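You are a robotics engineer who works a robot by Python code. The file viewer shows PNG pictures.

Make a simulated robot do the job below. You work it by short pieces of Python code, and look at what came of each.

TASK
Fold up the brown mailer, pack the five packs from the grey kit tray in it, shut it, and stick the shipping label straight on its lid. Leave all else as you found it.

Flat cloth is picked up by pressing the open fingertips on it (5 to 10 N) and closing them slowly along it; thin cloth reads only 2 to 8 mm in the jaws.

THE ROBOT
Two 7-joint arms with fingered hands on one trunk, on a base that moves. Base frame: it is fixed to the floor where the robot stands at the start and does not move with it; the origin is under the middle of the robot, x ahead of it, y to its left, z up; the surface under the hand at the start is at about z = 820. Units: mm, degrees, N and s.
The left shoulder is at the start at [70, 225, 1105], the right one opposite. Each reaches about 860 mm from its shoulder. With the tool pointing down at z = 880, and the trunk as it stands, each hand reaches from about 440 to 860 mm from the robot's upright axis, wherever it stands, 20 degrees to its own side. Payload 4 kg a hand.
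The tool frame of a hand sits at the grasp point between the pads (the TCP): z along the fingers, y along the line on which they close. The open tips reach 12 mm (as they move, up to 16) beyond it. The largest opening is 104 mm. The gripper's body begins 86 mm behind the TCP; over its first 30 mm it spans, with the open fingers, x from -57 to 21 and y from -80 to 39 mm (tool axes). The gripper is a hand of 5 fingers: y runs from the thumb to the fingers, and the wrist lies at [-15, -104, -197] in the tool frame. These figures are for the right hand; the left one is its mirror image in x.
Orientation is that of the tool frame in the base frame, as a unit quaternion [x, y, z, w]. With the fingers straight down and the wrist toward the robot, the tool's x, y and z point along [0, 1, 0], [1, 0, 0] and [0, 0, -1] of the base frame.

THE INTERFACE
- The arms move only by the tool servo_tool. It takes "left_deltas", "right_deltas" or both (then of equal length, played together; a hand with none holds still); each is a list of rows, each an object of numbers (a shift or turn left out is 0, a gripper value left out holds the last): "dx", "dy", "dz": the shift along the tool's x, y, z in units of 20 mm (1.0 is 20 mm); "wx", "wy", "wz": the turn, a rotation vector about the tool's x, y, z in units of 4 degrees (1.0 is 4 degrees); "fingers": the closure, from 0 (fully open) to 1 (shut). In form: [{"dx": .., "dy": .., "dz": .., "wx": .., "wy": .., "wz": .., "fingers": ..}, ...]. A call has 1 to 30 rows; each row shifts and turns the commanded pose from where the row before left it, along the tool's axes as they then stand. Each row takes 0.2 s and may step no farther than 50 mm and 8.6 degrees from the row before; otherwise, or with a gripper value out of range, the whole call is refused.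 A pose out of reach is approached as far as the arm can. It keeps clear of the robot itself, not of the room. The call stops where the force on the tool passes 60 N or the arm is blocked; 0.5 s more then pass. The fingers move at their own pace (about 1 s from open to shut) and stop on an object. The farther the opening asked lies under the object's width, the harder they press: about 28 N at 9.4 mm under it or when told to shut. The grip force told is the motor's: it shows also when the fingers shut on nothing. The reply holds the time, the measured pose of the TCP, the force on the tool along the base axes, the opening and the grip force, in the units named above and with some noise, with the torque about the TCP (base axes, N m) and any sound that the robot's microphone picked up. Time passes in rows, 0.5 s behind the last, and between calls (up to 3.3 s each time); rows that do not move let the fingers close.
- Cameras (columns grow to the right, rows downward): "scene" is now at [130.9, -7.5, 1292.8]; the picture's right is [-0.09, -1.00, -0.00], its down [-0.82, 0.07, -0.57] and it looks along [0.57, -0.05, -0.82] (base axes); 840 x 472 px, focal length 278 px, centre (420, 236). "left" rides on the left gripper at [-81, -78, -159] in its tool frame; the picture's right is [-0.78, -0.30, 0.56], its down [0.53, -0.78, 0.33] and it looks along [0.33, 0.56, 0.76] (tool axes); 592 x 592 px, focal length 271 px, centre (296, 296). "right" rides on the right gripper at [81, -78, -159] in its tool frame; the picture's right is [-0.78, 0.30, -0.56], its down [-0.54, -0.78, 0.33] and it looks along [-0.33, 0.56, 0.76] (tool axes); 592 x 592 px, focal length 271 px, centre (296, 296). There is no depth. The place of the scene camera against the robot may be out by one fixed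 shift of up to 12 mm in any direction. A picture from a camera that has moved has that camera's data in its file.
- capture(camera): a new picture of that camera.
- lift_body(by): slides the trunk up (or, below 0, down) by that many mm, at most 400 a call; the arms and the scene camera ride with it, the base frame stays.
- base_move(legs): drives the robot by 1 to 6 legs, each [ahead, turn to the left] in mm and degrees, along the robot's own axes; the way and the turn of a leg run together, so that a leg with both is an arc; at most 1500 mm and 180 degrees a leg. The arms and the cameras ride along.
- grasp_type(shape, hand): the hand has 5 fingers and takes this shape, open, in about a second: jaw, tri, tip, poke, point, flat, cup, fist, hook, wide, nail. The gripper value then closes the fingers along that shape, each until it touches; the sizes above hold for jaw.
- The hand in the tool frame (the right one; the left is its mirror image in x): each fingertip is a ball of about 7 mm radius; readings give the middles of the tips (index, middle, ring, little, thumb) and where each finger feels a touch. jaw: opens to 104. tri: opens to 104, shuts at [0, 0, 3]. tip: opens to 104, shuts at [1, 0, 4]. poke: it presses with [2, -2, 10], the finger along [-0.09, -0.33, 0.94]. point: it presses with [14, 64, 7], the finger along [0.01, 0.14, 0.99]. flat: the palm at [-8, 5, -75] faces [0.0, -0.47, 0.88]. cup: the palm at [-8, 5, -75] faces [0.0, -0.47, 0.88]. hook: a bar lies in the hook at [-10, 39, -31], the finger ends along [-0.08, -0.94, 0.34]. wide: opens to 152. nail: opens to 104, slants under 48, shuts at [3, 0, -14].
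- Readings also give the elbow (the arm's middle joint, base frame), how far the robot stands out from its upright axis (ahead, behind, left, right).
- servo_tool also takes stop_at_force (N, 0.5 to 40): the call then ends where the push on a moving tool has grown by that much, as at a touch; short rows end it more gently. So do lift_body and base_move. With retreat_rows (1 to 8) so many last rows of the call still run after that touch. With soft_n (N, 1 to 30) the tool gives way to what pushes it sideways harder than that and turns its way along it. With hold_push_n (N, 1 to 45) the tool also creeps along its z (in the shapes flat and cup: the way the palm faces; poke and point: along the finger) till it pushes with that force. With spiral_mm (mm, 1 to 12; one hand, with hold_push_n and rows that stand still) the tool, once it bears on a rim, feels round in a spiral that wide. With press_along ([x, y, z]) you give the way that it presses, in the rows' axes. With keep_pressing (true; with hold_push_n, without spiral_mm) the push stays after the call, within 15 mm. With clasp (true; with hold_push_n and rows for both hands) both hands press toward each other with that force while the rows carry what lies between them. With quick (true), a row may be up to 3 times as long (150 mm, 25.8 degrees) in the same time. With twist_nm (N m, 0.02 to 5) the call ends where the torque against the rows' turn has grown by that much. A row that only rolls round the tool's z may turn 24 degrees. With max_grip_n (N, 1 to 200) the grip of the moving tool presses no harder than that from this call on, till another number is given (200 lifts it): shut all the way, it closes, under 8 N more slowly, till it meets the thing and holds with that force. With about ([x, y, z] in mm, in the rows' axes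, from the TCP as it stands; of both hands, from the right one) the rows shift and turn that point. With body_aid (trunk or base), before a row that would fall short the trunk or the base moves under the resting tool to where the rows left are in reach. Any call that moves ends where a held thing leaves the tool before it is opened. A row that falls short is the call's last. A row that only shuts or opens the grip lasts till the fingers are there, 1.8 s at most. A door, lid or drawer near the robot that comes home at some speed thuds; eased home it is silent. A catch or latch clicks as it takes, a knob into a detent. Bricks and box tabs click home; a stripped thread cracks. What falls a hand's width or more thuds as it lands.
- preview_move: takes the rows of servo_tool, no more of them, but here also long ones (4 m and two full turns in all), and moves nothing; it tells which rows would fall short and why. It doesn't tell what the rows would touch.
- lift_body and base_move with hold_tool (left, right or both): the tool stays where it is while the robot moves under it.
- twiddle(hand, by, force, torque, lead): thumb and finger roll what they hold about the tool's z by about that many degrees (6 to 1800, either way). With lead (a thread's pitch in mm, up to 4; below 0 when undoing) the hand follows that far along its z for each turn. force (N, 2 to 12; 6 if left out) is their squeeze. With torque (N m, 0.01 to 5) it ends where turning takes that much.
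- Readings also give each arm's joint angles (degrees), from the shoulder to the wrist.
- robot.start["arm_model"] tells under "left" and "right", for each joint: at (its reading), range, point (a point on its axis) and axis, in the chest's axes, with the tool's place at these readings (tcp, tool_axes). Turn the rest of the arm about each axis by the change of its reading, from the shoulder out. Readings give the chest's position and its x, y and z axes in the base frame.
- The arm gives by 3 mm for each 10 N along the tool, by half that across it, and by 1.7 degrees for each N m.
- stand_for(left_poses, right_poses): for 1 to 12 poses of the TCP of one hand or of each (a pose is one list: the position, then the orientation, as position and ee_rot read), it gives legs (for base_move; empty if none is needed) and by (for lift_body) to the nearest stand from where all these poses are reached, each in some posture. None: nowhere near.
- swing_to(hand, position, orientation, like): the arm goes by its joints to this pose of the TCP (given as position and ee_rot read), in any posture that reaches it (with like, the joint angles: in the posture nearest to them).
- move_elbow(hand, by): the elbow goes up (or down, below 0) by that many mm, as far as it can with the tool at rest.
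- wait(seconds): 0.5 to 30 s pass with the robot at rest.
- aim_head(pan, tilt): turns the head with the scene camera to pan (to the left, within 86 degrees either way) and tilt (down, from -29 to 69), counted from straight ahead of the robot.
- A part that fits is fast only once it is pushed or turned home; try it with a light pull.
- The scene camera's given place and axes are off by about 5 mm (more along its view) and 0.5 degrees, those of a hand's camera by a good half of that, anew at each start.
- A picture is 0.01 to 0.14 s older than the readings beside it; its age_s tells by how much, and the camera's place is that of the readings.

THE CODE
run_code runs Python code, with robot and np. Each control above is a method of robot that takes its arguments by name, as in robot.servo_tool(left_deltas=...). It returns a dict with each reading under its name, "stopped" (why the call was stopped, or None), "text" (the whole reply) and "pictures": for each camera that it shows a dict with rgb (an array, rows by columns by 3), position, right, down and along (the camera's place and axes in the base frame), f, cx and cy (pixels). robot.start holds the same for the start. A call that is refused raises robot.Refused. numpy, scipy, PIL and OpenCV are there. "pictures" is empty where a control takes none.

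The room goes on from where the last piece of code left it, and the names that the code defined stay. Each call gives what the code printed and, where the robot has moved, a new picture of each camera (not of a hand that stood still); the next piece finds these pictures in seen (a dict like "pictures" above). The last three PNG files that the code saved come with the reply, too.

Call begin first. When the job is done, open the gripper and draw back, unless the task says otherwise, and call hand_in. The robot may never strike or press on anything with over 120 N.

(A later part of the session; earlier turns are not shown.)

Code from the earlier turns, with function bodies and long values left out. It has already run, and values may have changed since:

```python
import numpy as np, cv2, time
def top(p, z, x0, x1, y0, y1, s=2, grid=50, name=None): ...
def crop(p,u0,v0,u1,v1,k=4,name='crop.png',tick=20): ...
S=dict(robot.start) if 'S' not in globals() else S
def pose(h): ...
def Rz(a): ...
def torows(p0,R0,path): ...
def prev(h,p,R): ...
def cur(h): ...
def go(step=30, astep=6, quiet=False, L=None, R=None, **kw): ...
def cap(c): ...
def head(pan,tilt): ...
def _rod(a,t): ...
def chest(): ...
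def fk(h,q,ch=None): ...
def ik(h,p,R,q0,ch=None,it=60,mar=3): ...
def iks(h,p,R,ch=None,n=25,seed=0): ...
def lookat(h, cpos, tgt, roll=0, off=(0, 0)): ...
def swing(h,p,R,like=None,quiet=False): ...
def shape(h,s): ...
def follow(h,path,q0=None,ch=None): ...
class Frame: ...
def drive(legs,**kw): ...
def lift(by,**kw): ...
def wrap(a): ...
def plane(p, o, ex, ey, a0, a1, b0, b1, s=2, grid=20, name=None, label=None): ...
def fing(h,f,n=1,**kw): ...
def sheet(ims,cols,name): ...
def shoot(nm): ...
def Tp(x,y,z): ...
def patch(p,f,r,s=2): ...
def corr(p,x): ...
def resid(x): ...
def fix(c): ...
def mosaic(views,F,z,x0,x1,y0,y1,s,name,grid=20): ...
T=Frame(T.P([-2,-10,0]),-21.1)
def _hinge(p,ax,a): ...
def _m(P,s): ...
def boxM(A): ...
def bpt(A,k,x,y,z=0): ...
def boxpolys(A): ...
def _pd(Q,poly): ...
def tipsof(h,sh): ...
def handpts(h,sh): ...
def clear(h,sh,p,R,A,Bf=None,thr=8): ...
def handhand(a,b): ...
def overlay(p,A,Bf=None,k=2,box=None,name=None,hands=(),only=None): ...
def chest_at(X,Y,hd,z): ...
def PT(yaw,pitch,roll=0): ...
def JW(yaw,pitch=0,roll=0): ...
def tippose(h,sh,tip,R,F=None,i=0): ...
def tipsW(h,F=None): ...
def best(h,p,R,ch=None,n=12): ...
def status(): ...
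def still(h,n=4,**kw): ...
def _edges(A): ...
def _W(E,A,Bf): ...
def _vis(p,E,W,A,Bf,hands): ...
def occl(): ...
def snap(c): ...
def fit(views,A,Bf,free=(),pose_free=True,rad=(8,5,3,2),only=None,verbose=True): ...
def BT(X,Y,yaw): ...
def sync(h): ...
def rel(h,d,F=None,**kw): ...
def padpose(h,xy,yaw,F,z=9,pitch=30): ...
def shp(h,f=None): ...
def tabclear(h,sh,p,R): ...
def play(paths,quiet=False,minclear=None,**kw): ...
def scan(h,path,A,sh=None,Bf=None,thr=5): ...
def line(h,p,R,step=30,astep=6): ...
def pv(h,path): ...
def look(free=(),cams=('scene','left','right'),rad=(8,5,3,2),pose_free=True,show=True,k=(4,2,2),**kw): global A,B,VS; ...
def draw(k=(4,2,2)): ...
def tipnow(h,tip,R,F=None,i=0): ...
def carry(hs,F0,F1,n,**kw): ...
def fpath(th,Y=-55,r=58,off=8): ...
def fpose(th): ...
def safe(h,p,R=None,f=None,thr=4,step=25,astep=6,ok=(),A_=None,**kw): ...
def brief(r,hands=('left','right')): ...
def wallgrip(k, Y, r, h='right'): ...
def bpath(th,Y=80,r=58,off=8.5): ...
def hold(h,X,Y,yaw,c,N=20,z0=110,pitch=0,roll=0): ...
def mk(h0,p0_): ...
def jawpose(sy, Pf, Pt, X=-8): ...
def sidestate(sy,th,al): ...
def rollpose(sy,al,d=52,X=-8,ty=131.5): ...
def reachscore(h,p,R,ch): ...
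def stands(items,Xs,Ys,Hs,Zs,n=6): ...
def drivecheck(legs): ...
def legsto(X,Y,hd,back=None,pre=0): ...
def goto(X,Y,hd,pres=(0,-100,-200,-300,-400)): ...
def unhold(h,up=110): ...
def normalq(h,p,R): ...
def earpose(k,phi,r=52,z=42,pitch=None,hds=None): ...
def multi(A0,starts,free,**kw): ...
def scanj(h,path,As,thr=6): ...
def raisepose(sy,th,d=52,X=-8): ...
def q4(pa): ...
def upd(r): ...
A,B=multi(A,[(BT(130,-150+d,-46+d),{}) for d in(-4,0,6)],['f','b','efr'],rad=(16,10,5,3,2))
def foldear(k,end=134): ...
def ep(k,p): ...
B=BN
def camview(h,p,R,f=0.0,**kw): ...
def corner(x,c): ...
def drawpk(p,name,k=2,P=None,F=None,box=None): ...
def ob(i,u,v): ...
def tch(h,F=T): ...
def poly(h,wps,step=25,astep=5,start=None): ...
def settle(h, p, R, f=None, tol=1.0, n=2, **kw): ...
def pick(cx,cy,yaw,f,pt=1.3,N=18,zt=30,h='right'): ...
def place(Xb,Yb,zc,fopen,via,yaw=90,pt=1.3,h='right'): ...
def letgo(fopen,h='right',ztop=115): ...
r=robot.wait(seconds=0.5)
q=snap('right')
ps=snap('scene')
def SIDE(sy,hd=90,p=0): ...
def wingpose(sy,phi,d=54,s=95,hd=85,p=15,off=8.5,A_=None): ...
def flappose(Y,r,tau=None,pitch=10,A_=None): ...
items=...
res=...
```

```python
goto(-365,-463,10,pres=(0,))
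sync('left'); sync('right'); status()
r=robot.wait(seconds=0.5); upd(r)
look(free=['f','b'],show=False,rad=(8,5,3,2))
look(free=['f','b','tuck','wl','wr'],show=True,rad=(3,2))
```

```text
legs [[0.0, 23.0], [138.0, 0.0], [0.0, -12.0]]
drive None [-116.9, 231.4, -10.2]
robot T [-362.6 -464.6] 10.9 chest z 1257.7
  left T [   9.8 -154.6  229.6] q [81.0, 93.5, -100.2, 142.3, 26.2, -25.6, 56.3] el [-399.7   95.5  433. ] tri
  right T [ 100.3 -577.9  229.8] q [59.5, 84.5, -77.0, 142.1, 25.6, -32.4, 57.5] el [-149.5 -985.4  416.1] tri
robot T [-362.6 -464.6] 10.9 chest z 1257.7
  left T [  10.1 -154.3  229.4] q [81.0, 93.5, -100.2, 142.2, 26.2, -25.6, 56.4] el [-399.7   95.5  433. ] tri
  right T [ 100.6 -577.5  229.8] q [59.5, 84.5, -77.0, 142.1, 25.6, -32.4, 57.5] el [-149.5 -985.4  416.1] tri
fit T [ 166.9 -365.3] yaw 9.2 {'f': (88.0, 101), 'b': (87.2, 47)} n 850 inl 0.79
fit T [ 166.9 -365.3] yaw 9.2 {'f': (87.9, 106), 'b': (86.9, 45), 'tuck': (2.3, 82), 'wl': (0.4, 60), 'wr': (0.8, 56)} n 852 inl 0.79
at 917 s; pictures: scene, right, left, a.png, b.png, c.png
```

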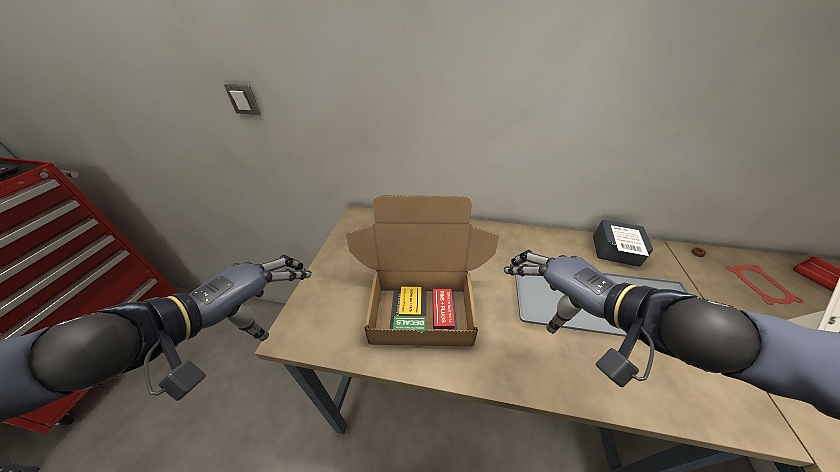

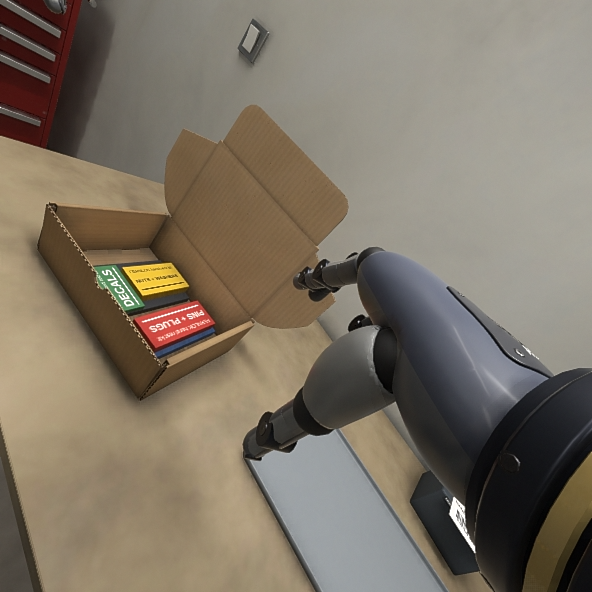

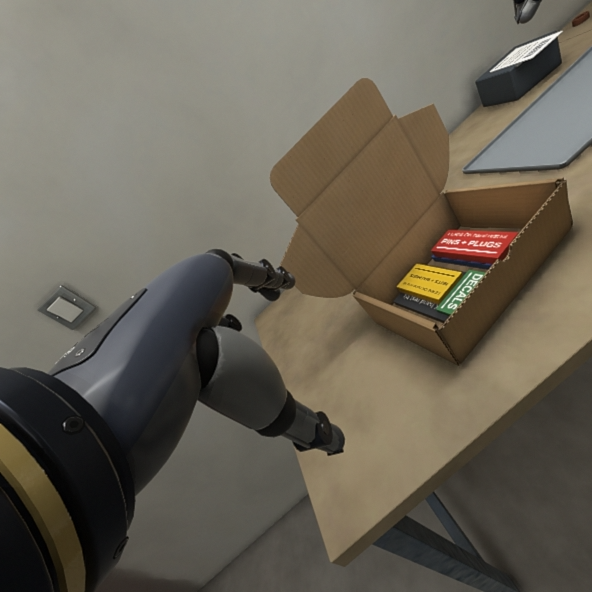

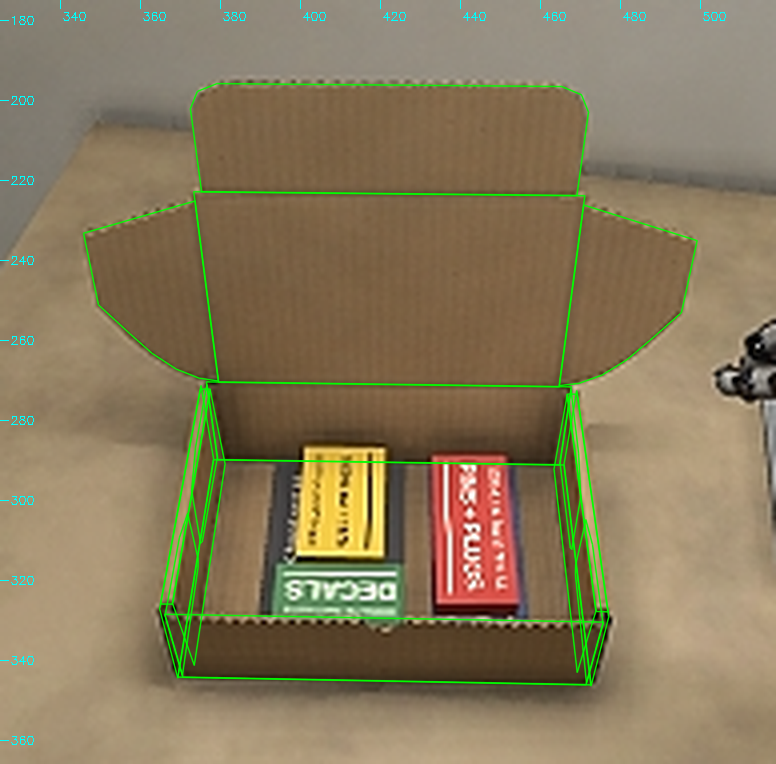

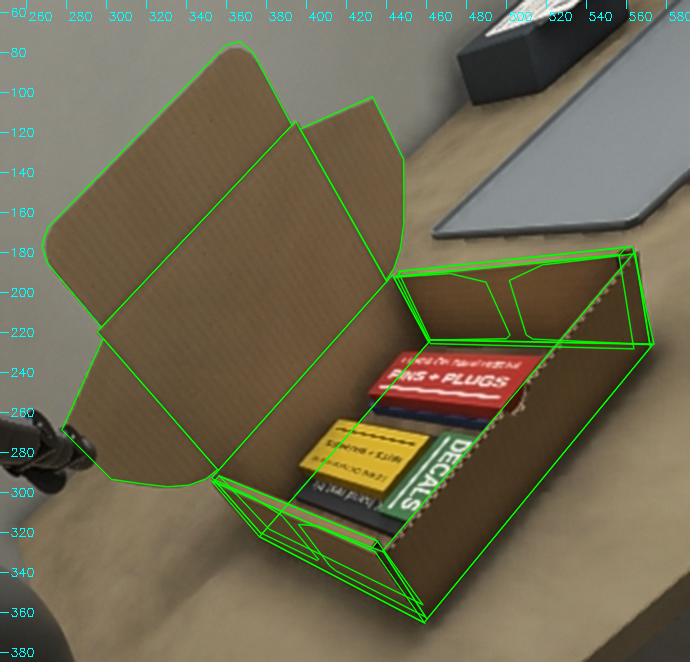

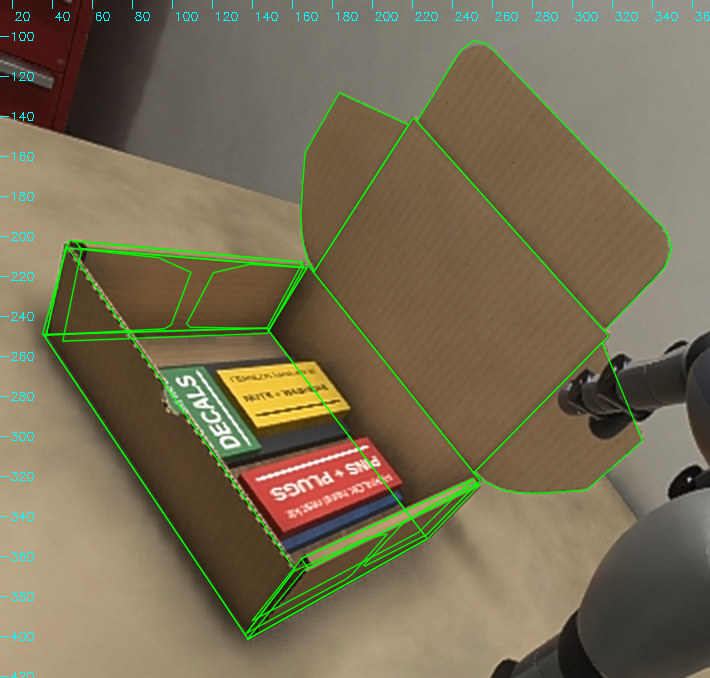

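```python
A['tuck']=1.5; A['wl']=0; A['wr']=0
p,R,_=flappose(30,22,pitch=8)
safe('left',B.P([-40,120,345]),B.M(JW(-10,12)),f=0.6)
safe('left',p+np.array([0,0,80]),R,f=0.6)
safe('left',p,R,f=0.6,stop_at_force=3)
sync('left'); settle('left',p,R,0.6)
print(tipsW('left',B)[[0,1,4]],B.ip(p))
r=fing('left',1.0,3,max_grip_n=16); print(tch('left',B))
pw,Rw,_=wingpose(-1,0,off=20)
safe('right',pw+B.R@np.array([-60,-80,30]),Rw,f=0.0)
safe('right',pw+B.R@np.array([0,-50,0]),Rw,f=0.0)
safe('right',pw,Rw,f=0.0,stop_at_force=3)
status(); print(tipsW('right',B)[[0,1,4]])
look(free=['lid','tuck'],show=True,rad=(5,3,2),pose_free=False)
```

```text
preview left OK
t=921.0
  l T=[ 109.6 -251.3  345.7] F=[-0.4  0.2  0.1] op=41.3 gf=0.0
preview left OK
t=923.0
  l T=[ 257.6 -320.3  337.2] F=[-0.1 -0.1 -0.1] op=41.4 gf=0.1
preview left OK
t=926.4 STOP stopped in row 4 (left hand): the force on the tool changed by as much as was asked; the c
  l T=[ 258.5 -319.7  273.3] F=[-0.2  0.7  0.4] op=41.4 gf=0.0
  left_touch: [-, -, [26.7, 3.5, -29.9], -, -]
!! off left [ 1.3 -0.4 14.8] 1.1
[[124.8  19.7 241.9]
 [119.   38.1 241.5]
 [ 59.7  29.6 234.5]] [ 97.1  30.  257. ]
t=930.1
  l T=[ 252.8 -321.8  241.3] F=[-0.2  0.  16.5] op=39.2 gf=15.7
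  left_touch: [[-10.9, 37.0, -35.3], -, [29.3, 23.8, -28.7], -, [0.6, -22.4, 5.4]]
[[123.9, 18.9, 281.2], None, [111.4, 59.0, 272.5], None, [70.2, 29.6, 233.0]]
preview right OK
t=934.5
  r T=[ 198.3 -604.3  203.9] F=[ 0.5 -0.   0.8] op=104.1 gf=0.0
  left_touch: [[-11.0, 38.5, -34.9], -, [29.4, 24.7, -29.4], -, [1.0, -23.6, 4.5]]
preview right OK
t=935.6
  r T=[ 255.3 -563.   169.7] F=[ 0.6  0.3 -0.4] op=104.1 gf=0.2
  left_touch: [[-11.3, 38.3, -35.5], -, [29.4, 24.4, -29.0], -, [1.1, -23.5, 5.0]]
preview right OK
t=937.9
  r T=[ 245.5 -514.3  172.5] F=[-0.2 -0.1 -0.4] op=104.1 gf=0.1
  left_touch: [[-10.8, 37.9, -35.2], -, [29.0, 24.9, -28.1], -, [1.3, -23.2, 5.5]]
robot T [-362.6 -464.6] 10.9 chest z 1259.8
  left T [ 253.1 -321.8  241.9] q [90.2, 21.8, -93.2, 92.0, 47.1, -73.1, 77.6] el [-47.7 -69.8 437.4] tri
  right T [ 245.5 -514.3  172.5] q [30.6, 52.0, -47.2, 91.9, 131.6, -17.1, 3.9] el [ -91.7 -895.8  259. ] tri
[[ 112.5 -159.3  180.2]
 [ 112.3 -163.6  163.9]
 [  -4.2 -152.1  172.2]]
fit T [ 166.9 -365.3] yaw 9.2 {'lid': (-2.7, 2), 'tuck': (8.0, 27)} n 518 inl 0.64
at 938 s; pictures: scene, right, left, a.png, b.png, c.png
```

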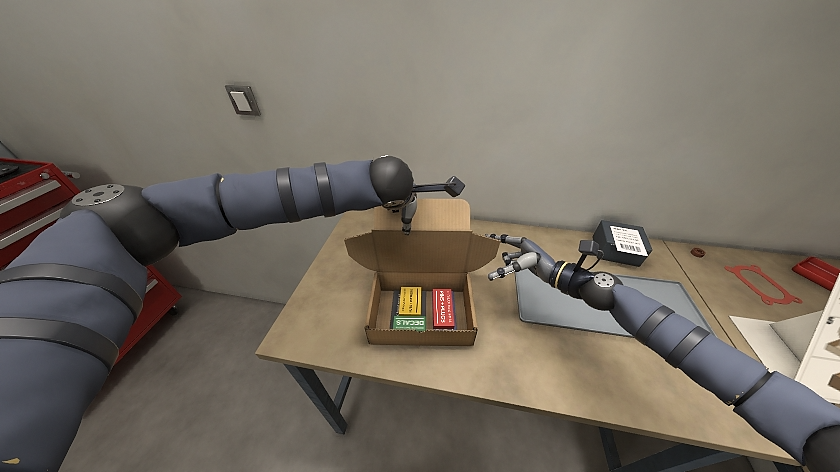

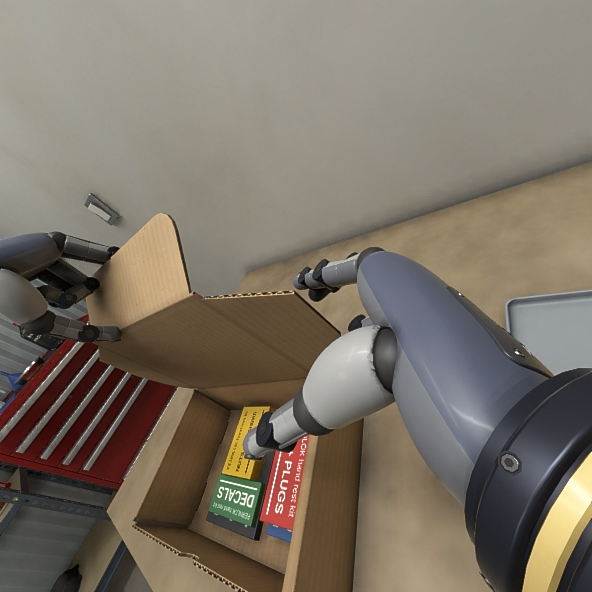

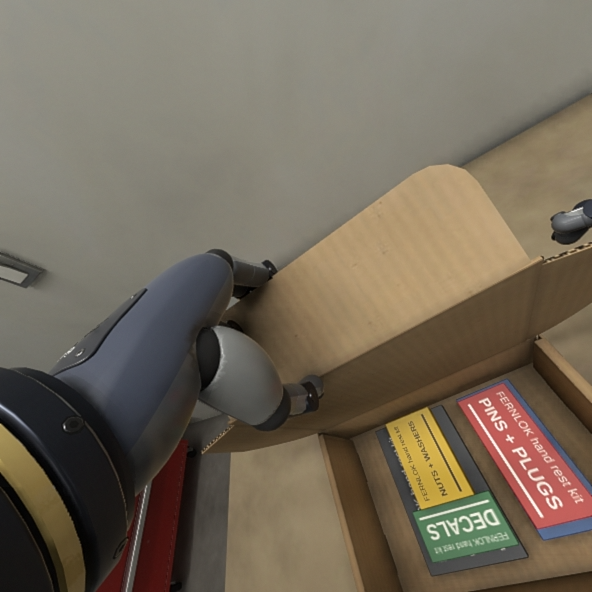

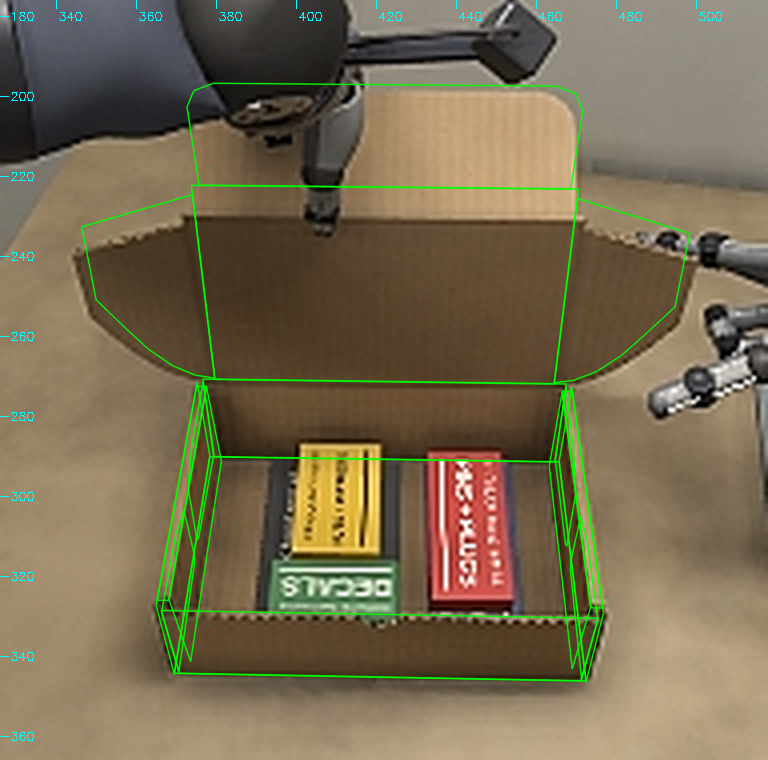

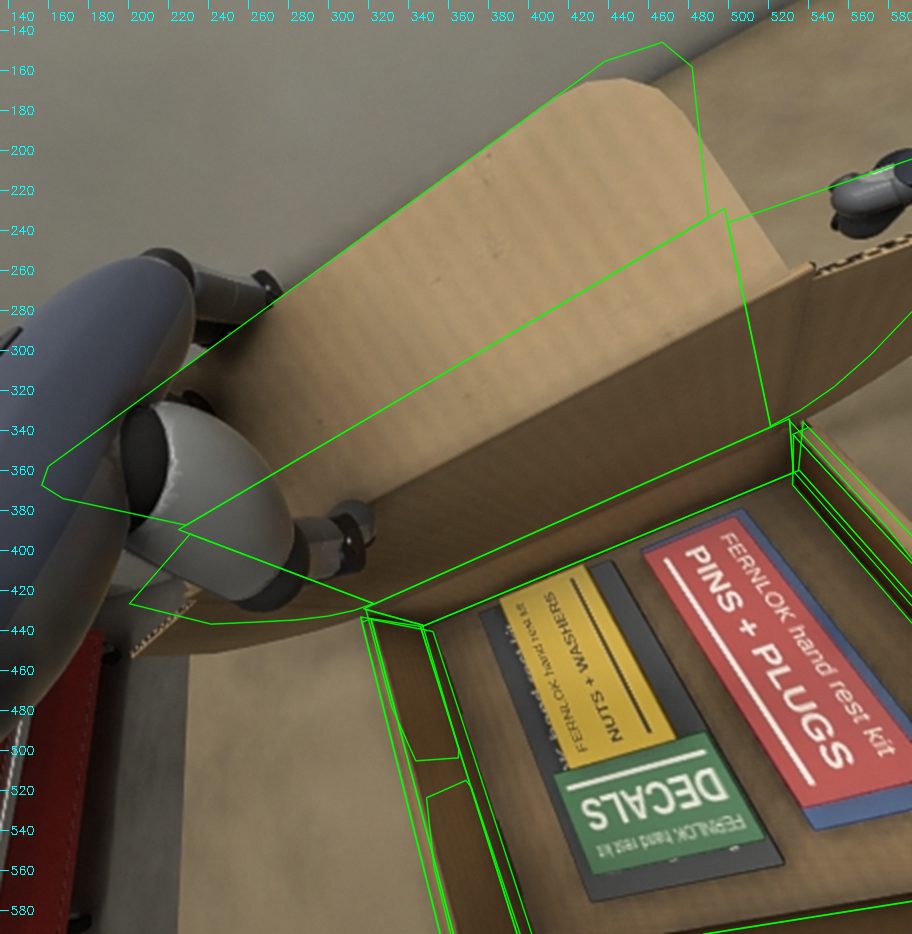

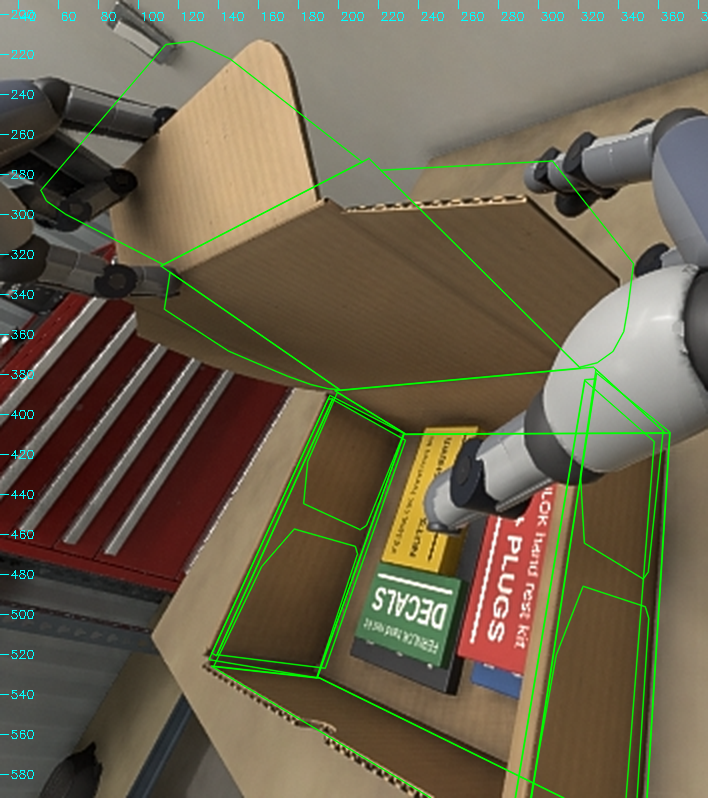

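```python
r=fing('left',0.5,2)
sync('left')
r=rel('left',[0,0,100],F=B)
sync('left')
r=robot.wait(seconds=1.0); upd(r)
A['lid']=-1; A['tuck']=-12
res=multi(A,[{'lid':-1,'tuck':-12},{'lid':-1,'tuck':-25},{'lid':2,'tuck':-18},{'lid':-1,'tuck':0}],['lid','tuck'],rad=(8,5,3,2)) if False else None
look(free=['lid','tuck'],show=True,rad=(12,8,5,3,2),pose_free=False)
```

```text
t=941.1
  l T=[ 255.5 -321.7  244.8] F=[ 0.6 -0.5  3. ] op=54.8 gf=0.0
  left_touch: [[-11.3, 40.1, -34.9], -, [29.5, 29.7, -29.1], -, -]
!! off left [ -1.1  -0.6 -18.8] 2.2
t=943.4
  l T=[ 255.5 -322.1  328.9] F=[ 0.4 -0.3  0.4] op=52.2 gf=0.0
fit T [ 166.9 -365.3] yaw 9.2 {'lid': (4.1, 4), 'tuck': (-27.5, 66)} n 682 inl 0.69
at 945 s; pictures: scene, left, a.png, b.png, c.png
```

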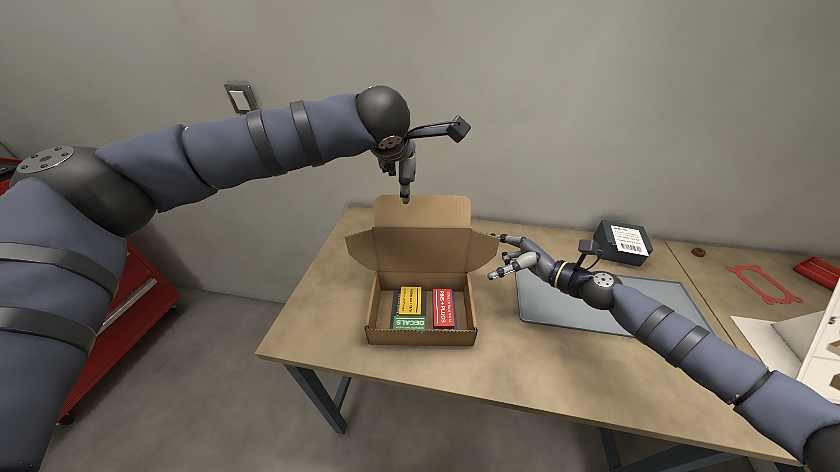

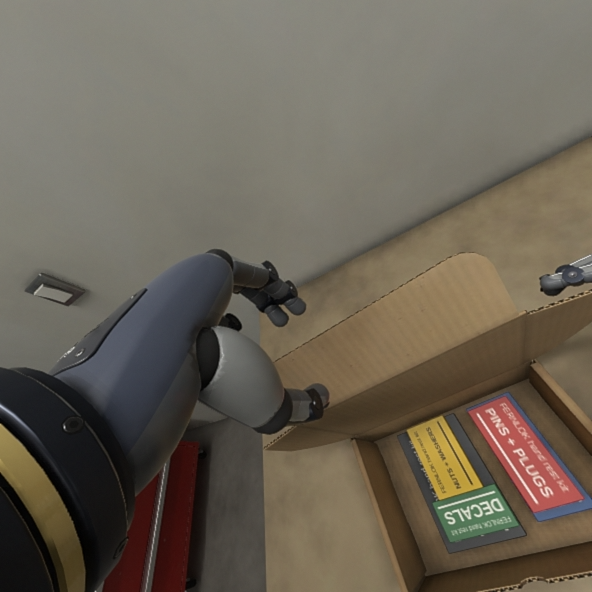

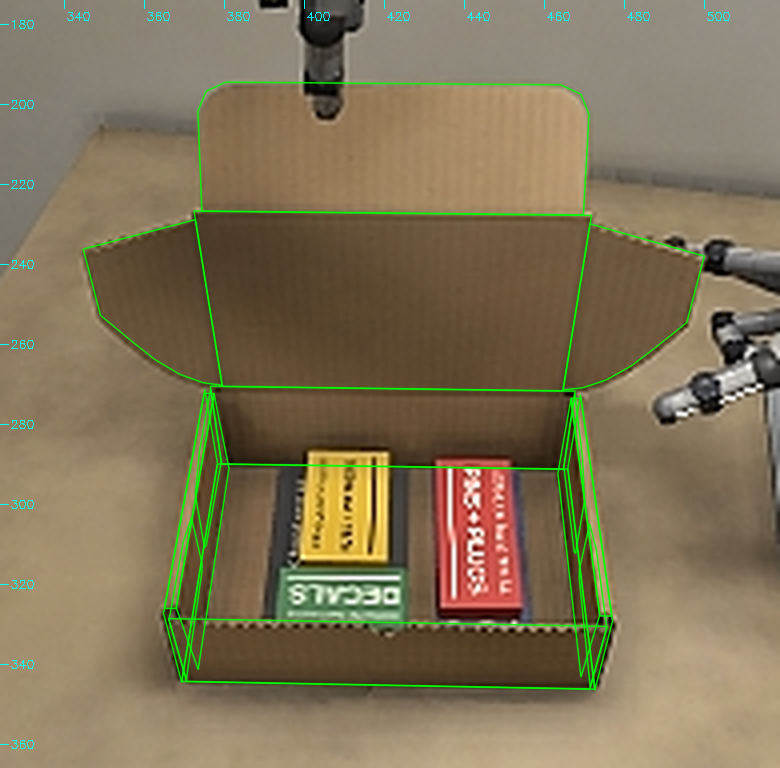

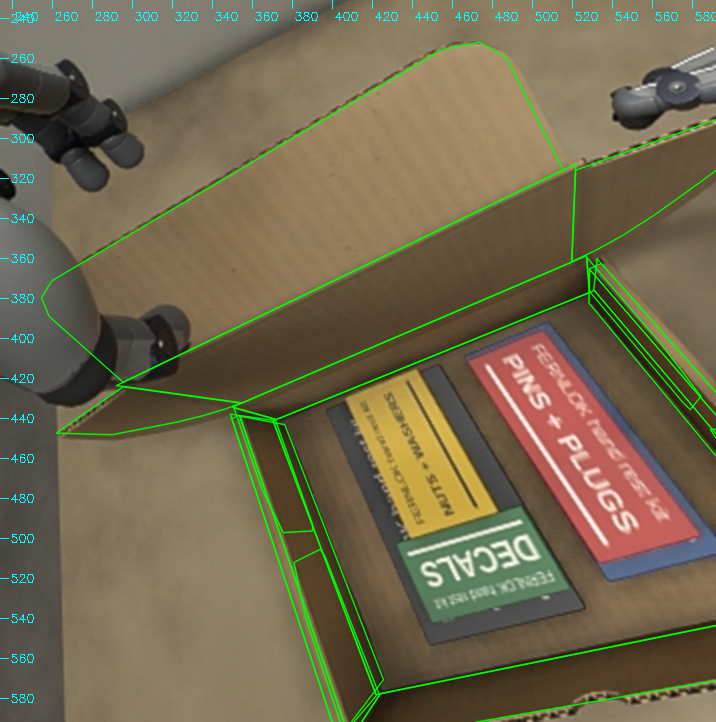

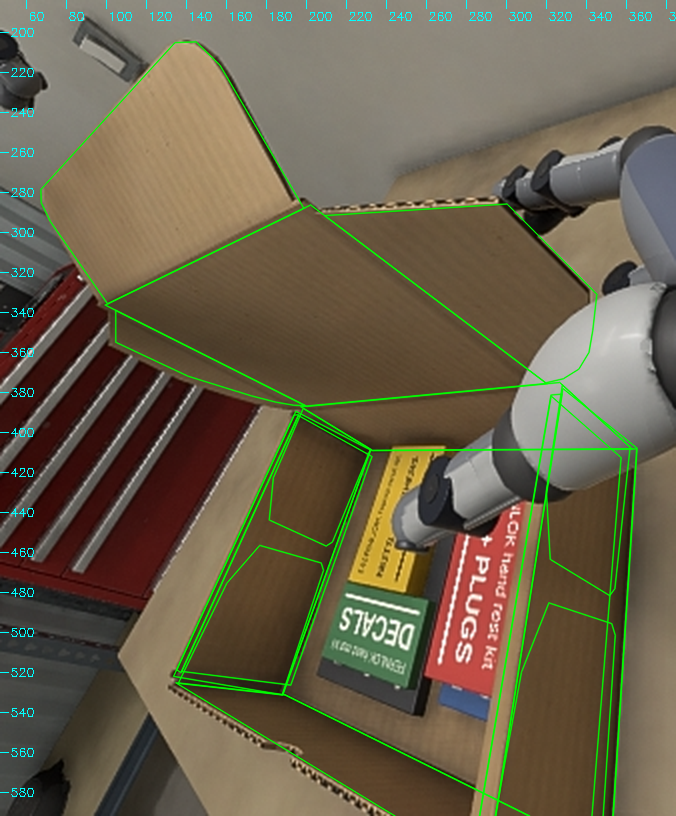

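```python
def settle(h,p,R,f=None,tol=1.0,n=2,**kw):
    kw.setdefault('stop_at_force',4)
    tgt=p.copy()
    for i in range(n):
        a=(tgt,R) if f is None else (tgt,R,f)
        r=go(quiet=True,step=12,**{('L' if h=='left' else 'R'):a},**kw)
        e=p-pose(h)[0]
        if r['stopped']: print('settle stopped',r['stopped']); break
        if np.linalg.norm(e)<tol or np.linalg.norm(e)>6: break
        tgt=tgt+e*0.8
    return r
r=rel('left',[0,0,25],F=B)
shape('left','jaw')
p,R,_=flappose(30,22,pitch=-8)
p1=B.P(bpt(A,'tuck',310.5+22+75,30,0))
print(B.ip(p),B.ip(p1), clear('left',0.35,p,R,A,B,thr=15))
safe('left',p1,R,f=0.35)
r=safe('left',p,R,f=0.35,stop_at_force=3)
print(tipsW('left',B),r.get('left_touch'))
```

```text
t=945.7
  l T=[ 256.5 -321.5  353.9] F=[ 0.4  0.5 -0.2] op=52.2 gf=0.0
left jaw None [[-6.7, 57.1, 3.8], [11.1, 59.0, 4.4], [28.2, 50.9, 1.7], [45.2, 47.4, -14.2], [-0.1, -59.0, 2.5]]
[ 93.2  30.  254.5] [124.2  30.  318.5] []
preview left OK
t=947.8
  l T=[ 283.9 -315.6  318.4] F=[-0.6  0.1 -0.5] op=65.7 gf=0.1
preview left OK
t=951.0
  l T=[ 253.7 -316.6  255.3] F=[-0.2  0.3 -0.1] op=67.2 gf=0.1
[[132.6  27.8 246. ]
 [133.6  45.4 245.6]
 [133.4  61.1 249.5]
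 [138.3  76.5 262. ]
 [ 52.2  34.5 257.6]] None
at 951 s; pictures: scene, left
```

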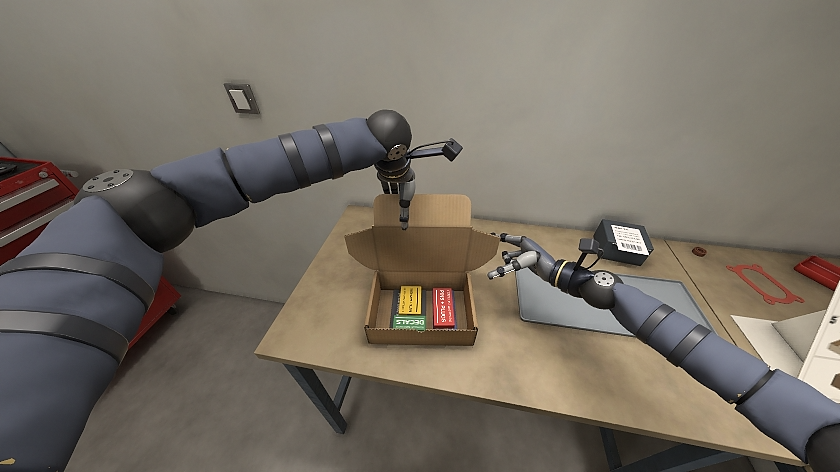

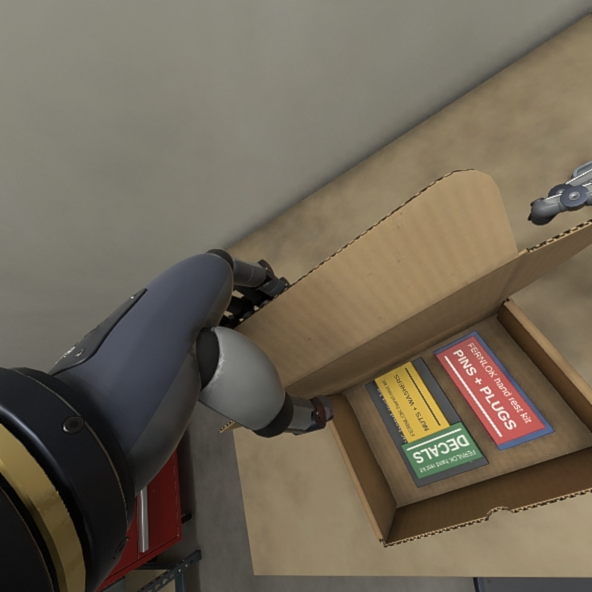

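```python
r=fing('left',1.0,3,max_grip_n=14); print(tch('left',B))
r=robot.wait(seconds=0.5); upd(r); print(B.iv(S['left_mean force']))
A['tuck']=-18
look(free=['lid','tuck'],show=True,rad=(10,6,4,2),pose_free=False)
print(tipsW('right',B)[[0,1,4]])
```

```text
t=954.4
  l T=[ 253.4 -316.9  256.7] F=[-0.   0.1  0.1] op=0.0 gf=14.0
  left_touch: [[-6.1, -4.3, 2.6], [11.1, -4.5, 1.0], [26.9, -4.5, 0.0], [42.7, -1.5, -12.8], [0.7, -6.8, 4.2]]
[[88.4, 27.9, 254.8], [88.5, 45.1, 256.3], [88.7, 60.9, 257.2], [93.5, 76.8, 269.4], [85.7, 34.7, 253.5]]
[-0.1  0.5  0.7]
fit T [ 166.9 -365.3] yaw 9.2 {'lid': (4.8, 4), 'tuck': (-22.0, 49)} n 678 inl 0.75
[[ 112.4 -159.3  177.6]
 [ 112.2 -163.7  161.3]
 [  -4.3 -152.1  169.8]]
at 955 s; pictures: scene, left, a.png, b.png, c.png
```

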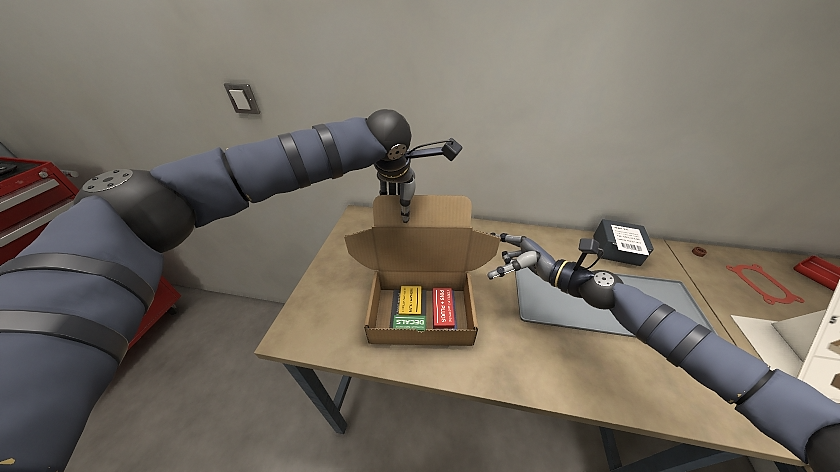

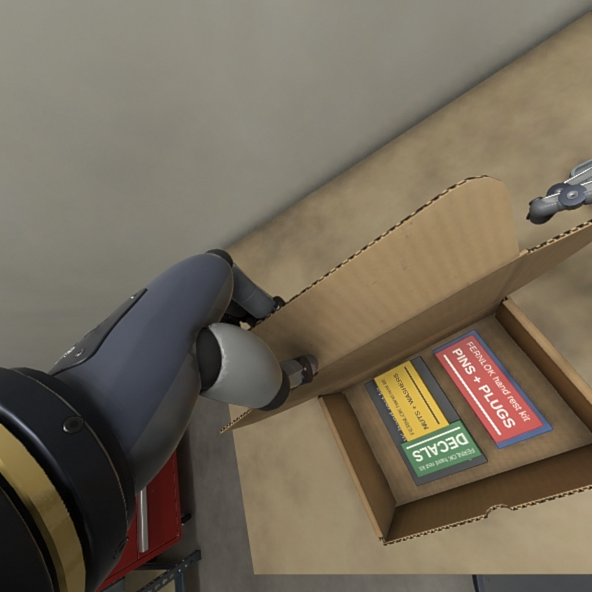

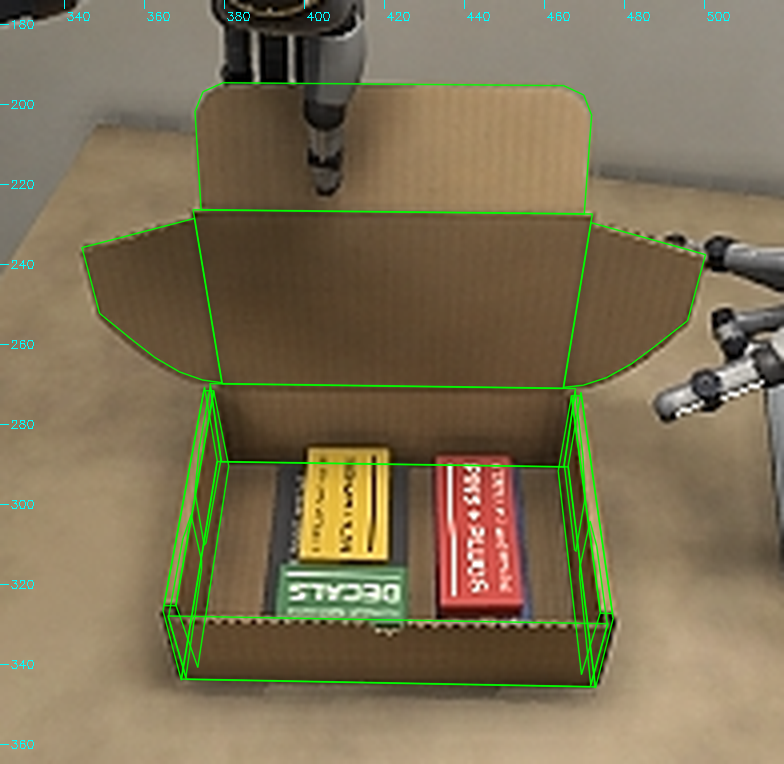

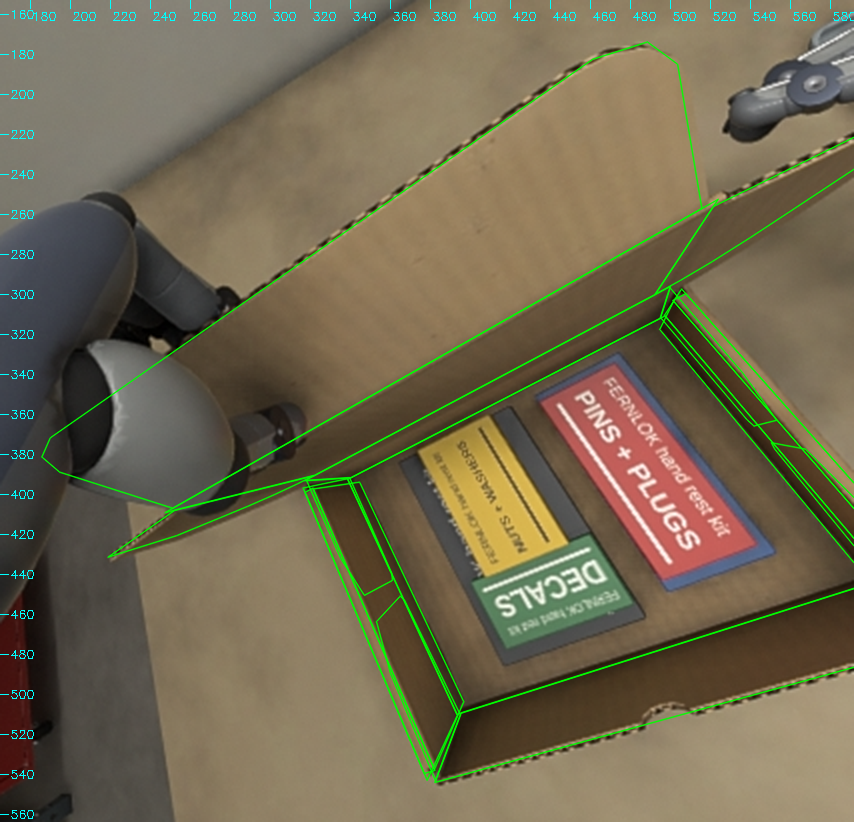

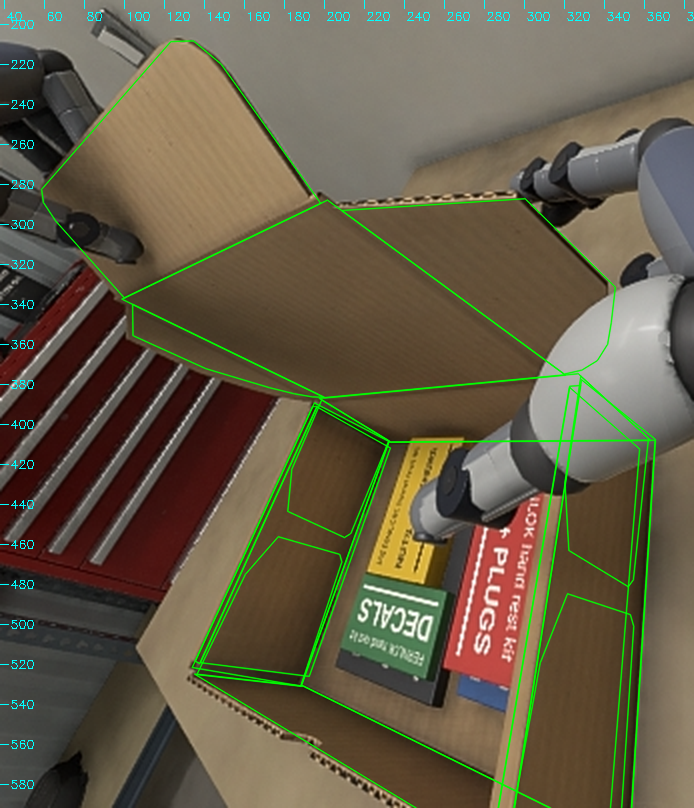

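```python
r=rel('left',[19,0,-1],F=B,stop_at_force=5)
A['lid']=-1.5; A['tuck']=-16
look(free=['lid','tuck'],show=False,rad=(6,4,2),pose_free=False)
A_hold=dict(A)
def wingpath(sy,a0,a1,da=6,**kw):
    n=max(1,int(np.ceil(abs(a1-a0)/da)))
    return [wingpose(sy,a,A_=A_hold,**kw)[:2]+(0.0,) for a in np.linspace(a0,a1,n+1)[1:]]
sync('right')
path=wingpath(-1,-6,60)
print([round(handhand(('right',0.0,p[0],p[1]),('left',1.0)+tuple(pose('left')))[0]) if False else 0 for p in path[:1]])
r=play({'right':path},stop_at_force=8)
r=robot.wait(seconds=0.5); upd(r); print(B.iv(S['right_mean force']),B.iv(S['left_mean force']),r.get('right_touch'))
A['wr']=58
look(free=['lid','tuck','wr'],show=True,rad=(6,4,2),pose_free=False)
```

```text
t=956.1
  l T=[ 270.7 -315.2  254.7] F=[-0.7  0.8  1.8] op=0.0 gf=13.9
  left_touch: [[-6.9, -3.7, 1.3], [11.0, -3.9, 1.7], [26.8, -3.8, -1.0], [43.2, -0.7, -12.9], [-0.4, -7.9, 3.8]]
fit T [ 166.9 -365.3] yaw 9.2 {'lid': (-1.0, 4), 'tuck': (-18.2, 51)} n 695 inl 0.75
[0]
t=960.6
  r T=[ 178.5 -510.9  177.6] F=[ 1.9 -1.   0.3] op=103.1 gf=0.0
  left_touch: [[-5.1, -3.5, 2.4], [10.1, -4.4, 1.5], [27.7, -3.8, -0.9], [43.2, -1.0, -12.9], [-1.1, -7.3, 4.2]] | right_touch: [[9.2, 45.8, 11.1], -, -, -, -]
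[ 0.1 -1.6  0.1] [-1.   0.5  2.1] [[10.2, 52.1, 9.3], None, None, None, None]
fit T [ 166.9 -365.3] yaw 9.2 {'lid': (-1.1, 5), 'tuck': (-17.6, 58), 'wr': (65.5, 72)} n 763 inl 0.75
at 961 s; pictures: scene, right, left, a.png, b.png, c.png
```

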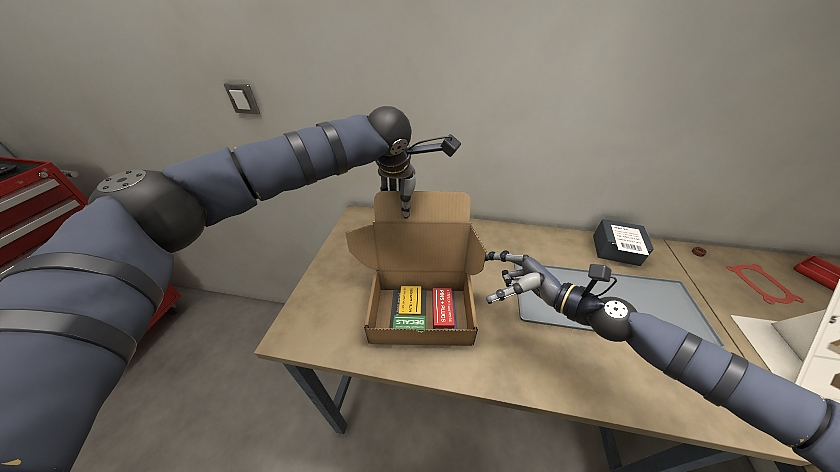

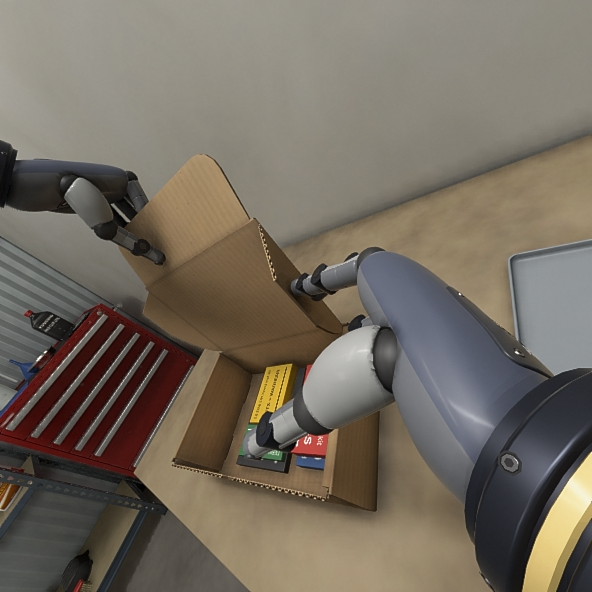

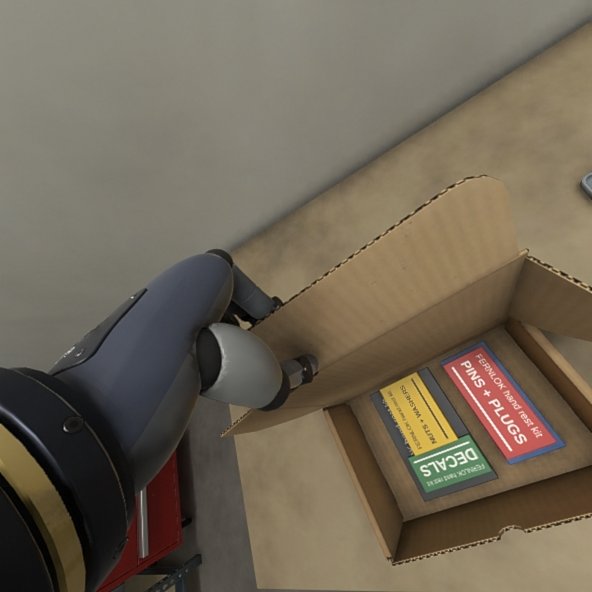

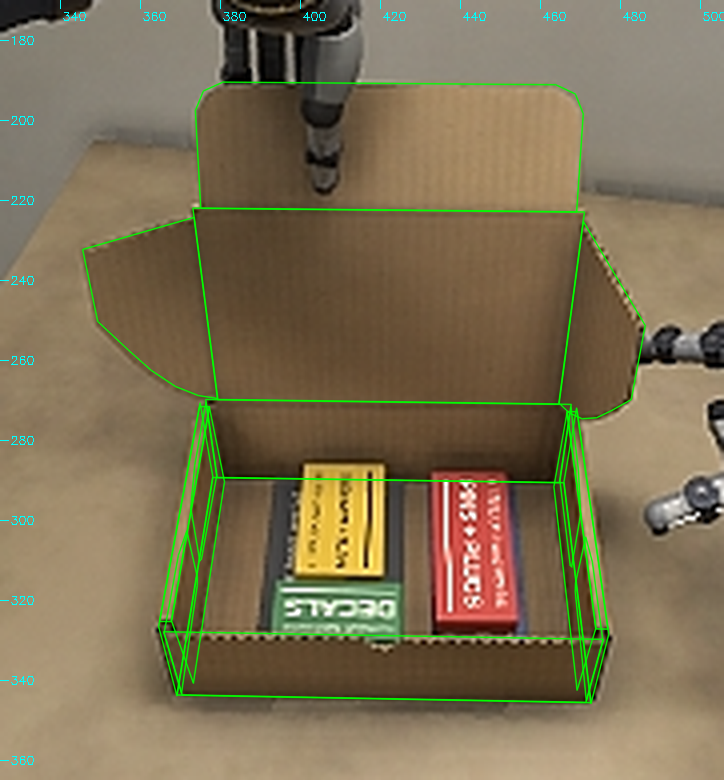

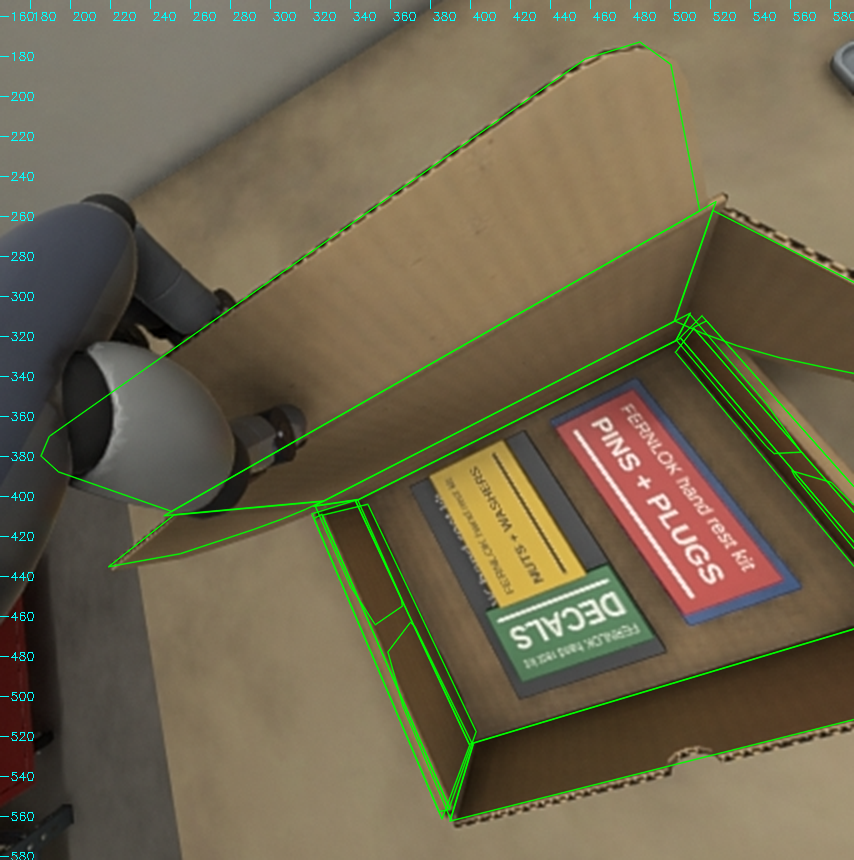

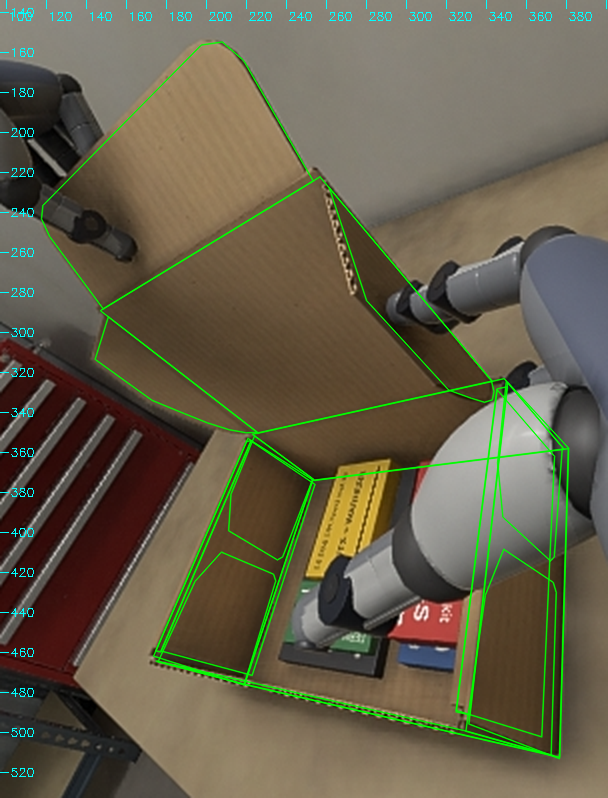

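```python
r=play({'right':wingpath(-1,60,115)},stop_at_force=8)
r=robot.wait(seconds=0.5); upd(r); print(B.iv(S['right_mean force']),B.iv(S['left_mean force']),r.get('right_touch'))
A['wr']=120
look(free=['lid','tuck','wr'],show=False,rad=(6,4,2),pose_free=False)
r=play({'right':wingpath(-1,115,60,da=8)})
r=robot.wait(seconds=1.0); upd(r); print(r.get('right_touch'))
A['wr']=86
look(free=['lid','tuck','wr'],show=True,rad=(10,6,4,2),pose_free=False)
```

```text
t=964.0
  r T=[ 160.9 -462.6  179.8] F=[-0.2 -1.8  1.1] op=101.5 gf=0.1
  left_touch: [[-6.1, -3.9, 1.8], [10.3, -4.0, 1.1], [26.4, -2.7, -0.9], [43.5, -1.4, -12.9], [-1.2, -6.1, 3.5]] | right_touch: [[14.1, 63.4, 8.3], -, -, -, -]
[-0.9 -1.3  0.5] [-0.6  0.4  2.1] [[12.6, 61.8, 8.2], [-4.1, 61.3, 12.6], None, None, None]
fit T [ 166.9 -365.3] yaw 9.2 {'lid': (-1.0, 3), 'tuck': (-18.0, 61), 'wr': (118.1, 56)} n 680 inl 0.74
t=966.4
  r T=[ 178.4 -510.9  178.9] F=[ 0.1 -0.2  0. ] op=101.4 gf=0.0
  left_touch: [[-6.2, -4.0, 2.0], [10.9, -4.4, 0.8], [27.2, -3.2, -0.9], [44.4, -0.6, -13.2], [-0.4, -6.9, 3.9]]
None
fit T [ 166.9 -365.3] yaw 9.2 {'lid': (-0.5, 3), 'tuck': (-18.8, 57), 'wr': (78.6, 73)} n 756 inl 0.73
at 967 s; pictures: scene, a.png, b.png, c.png
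```

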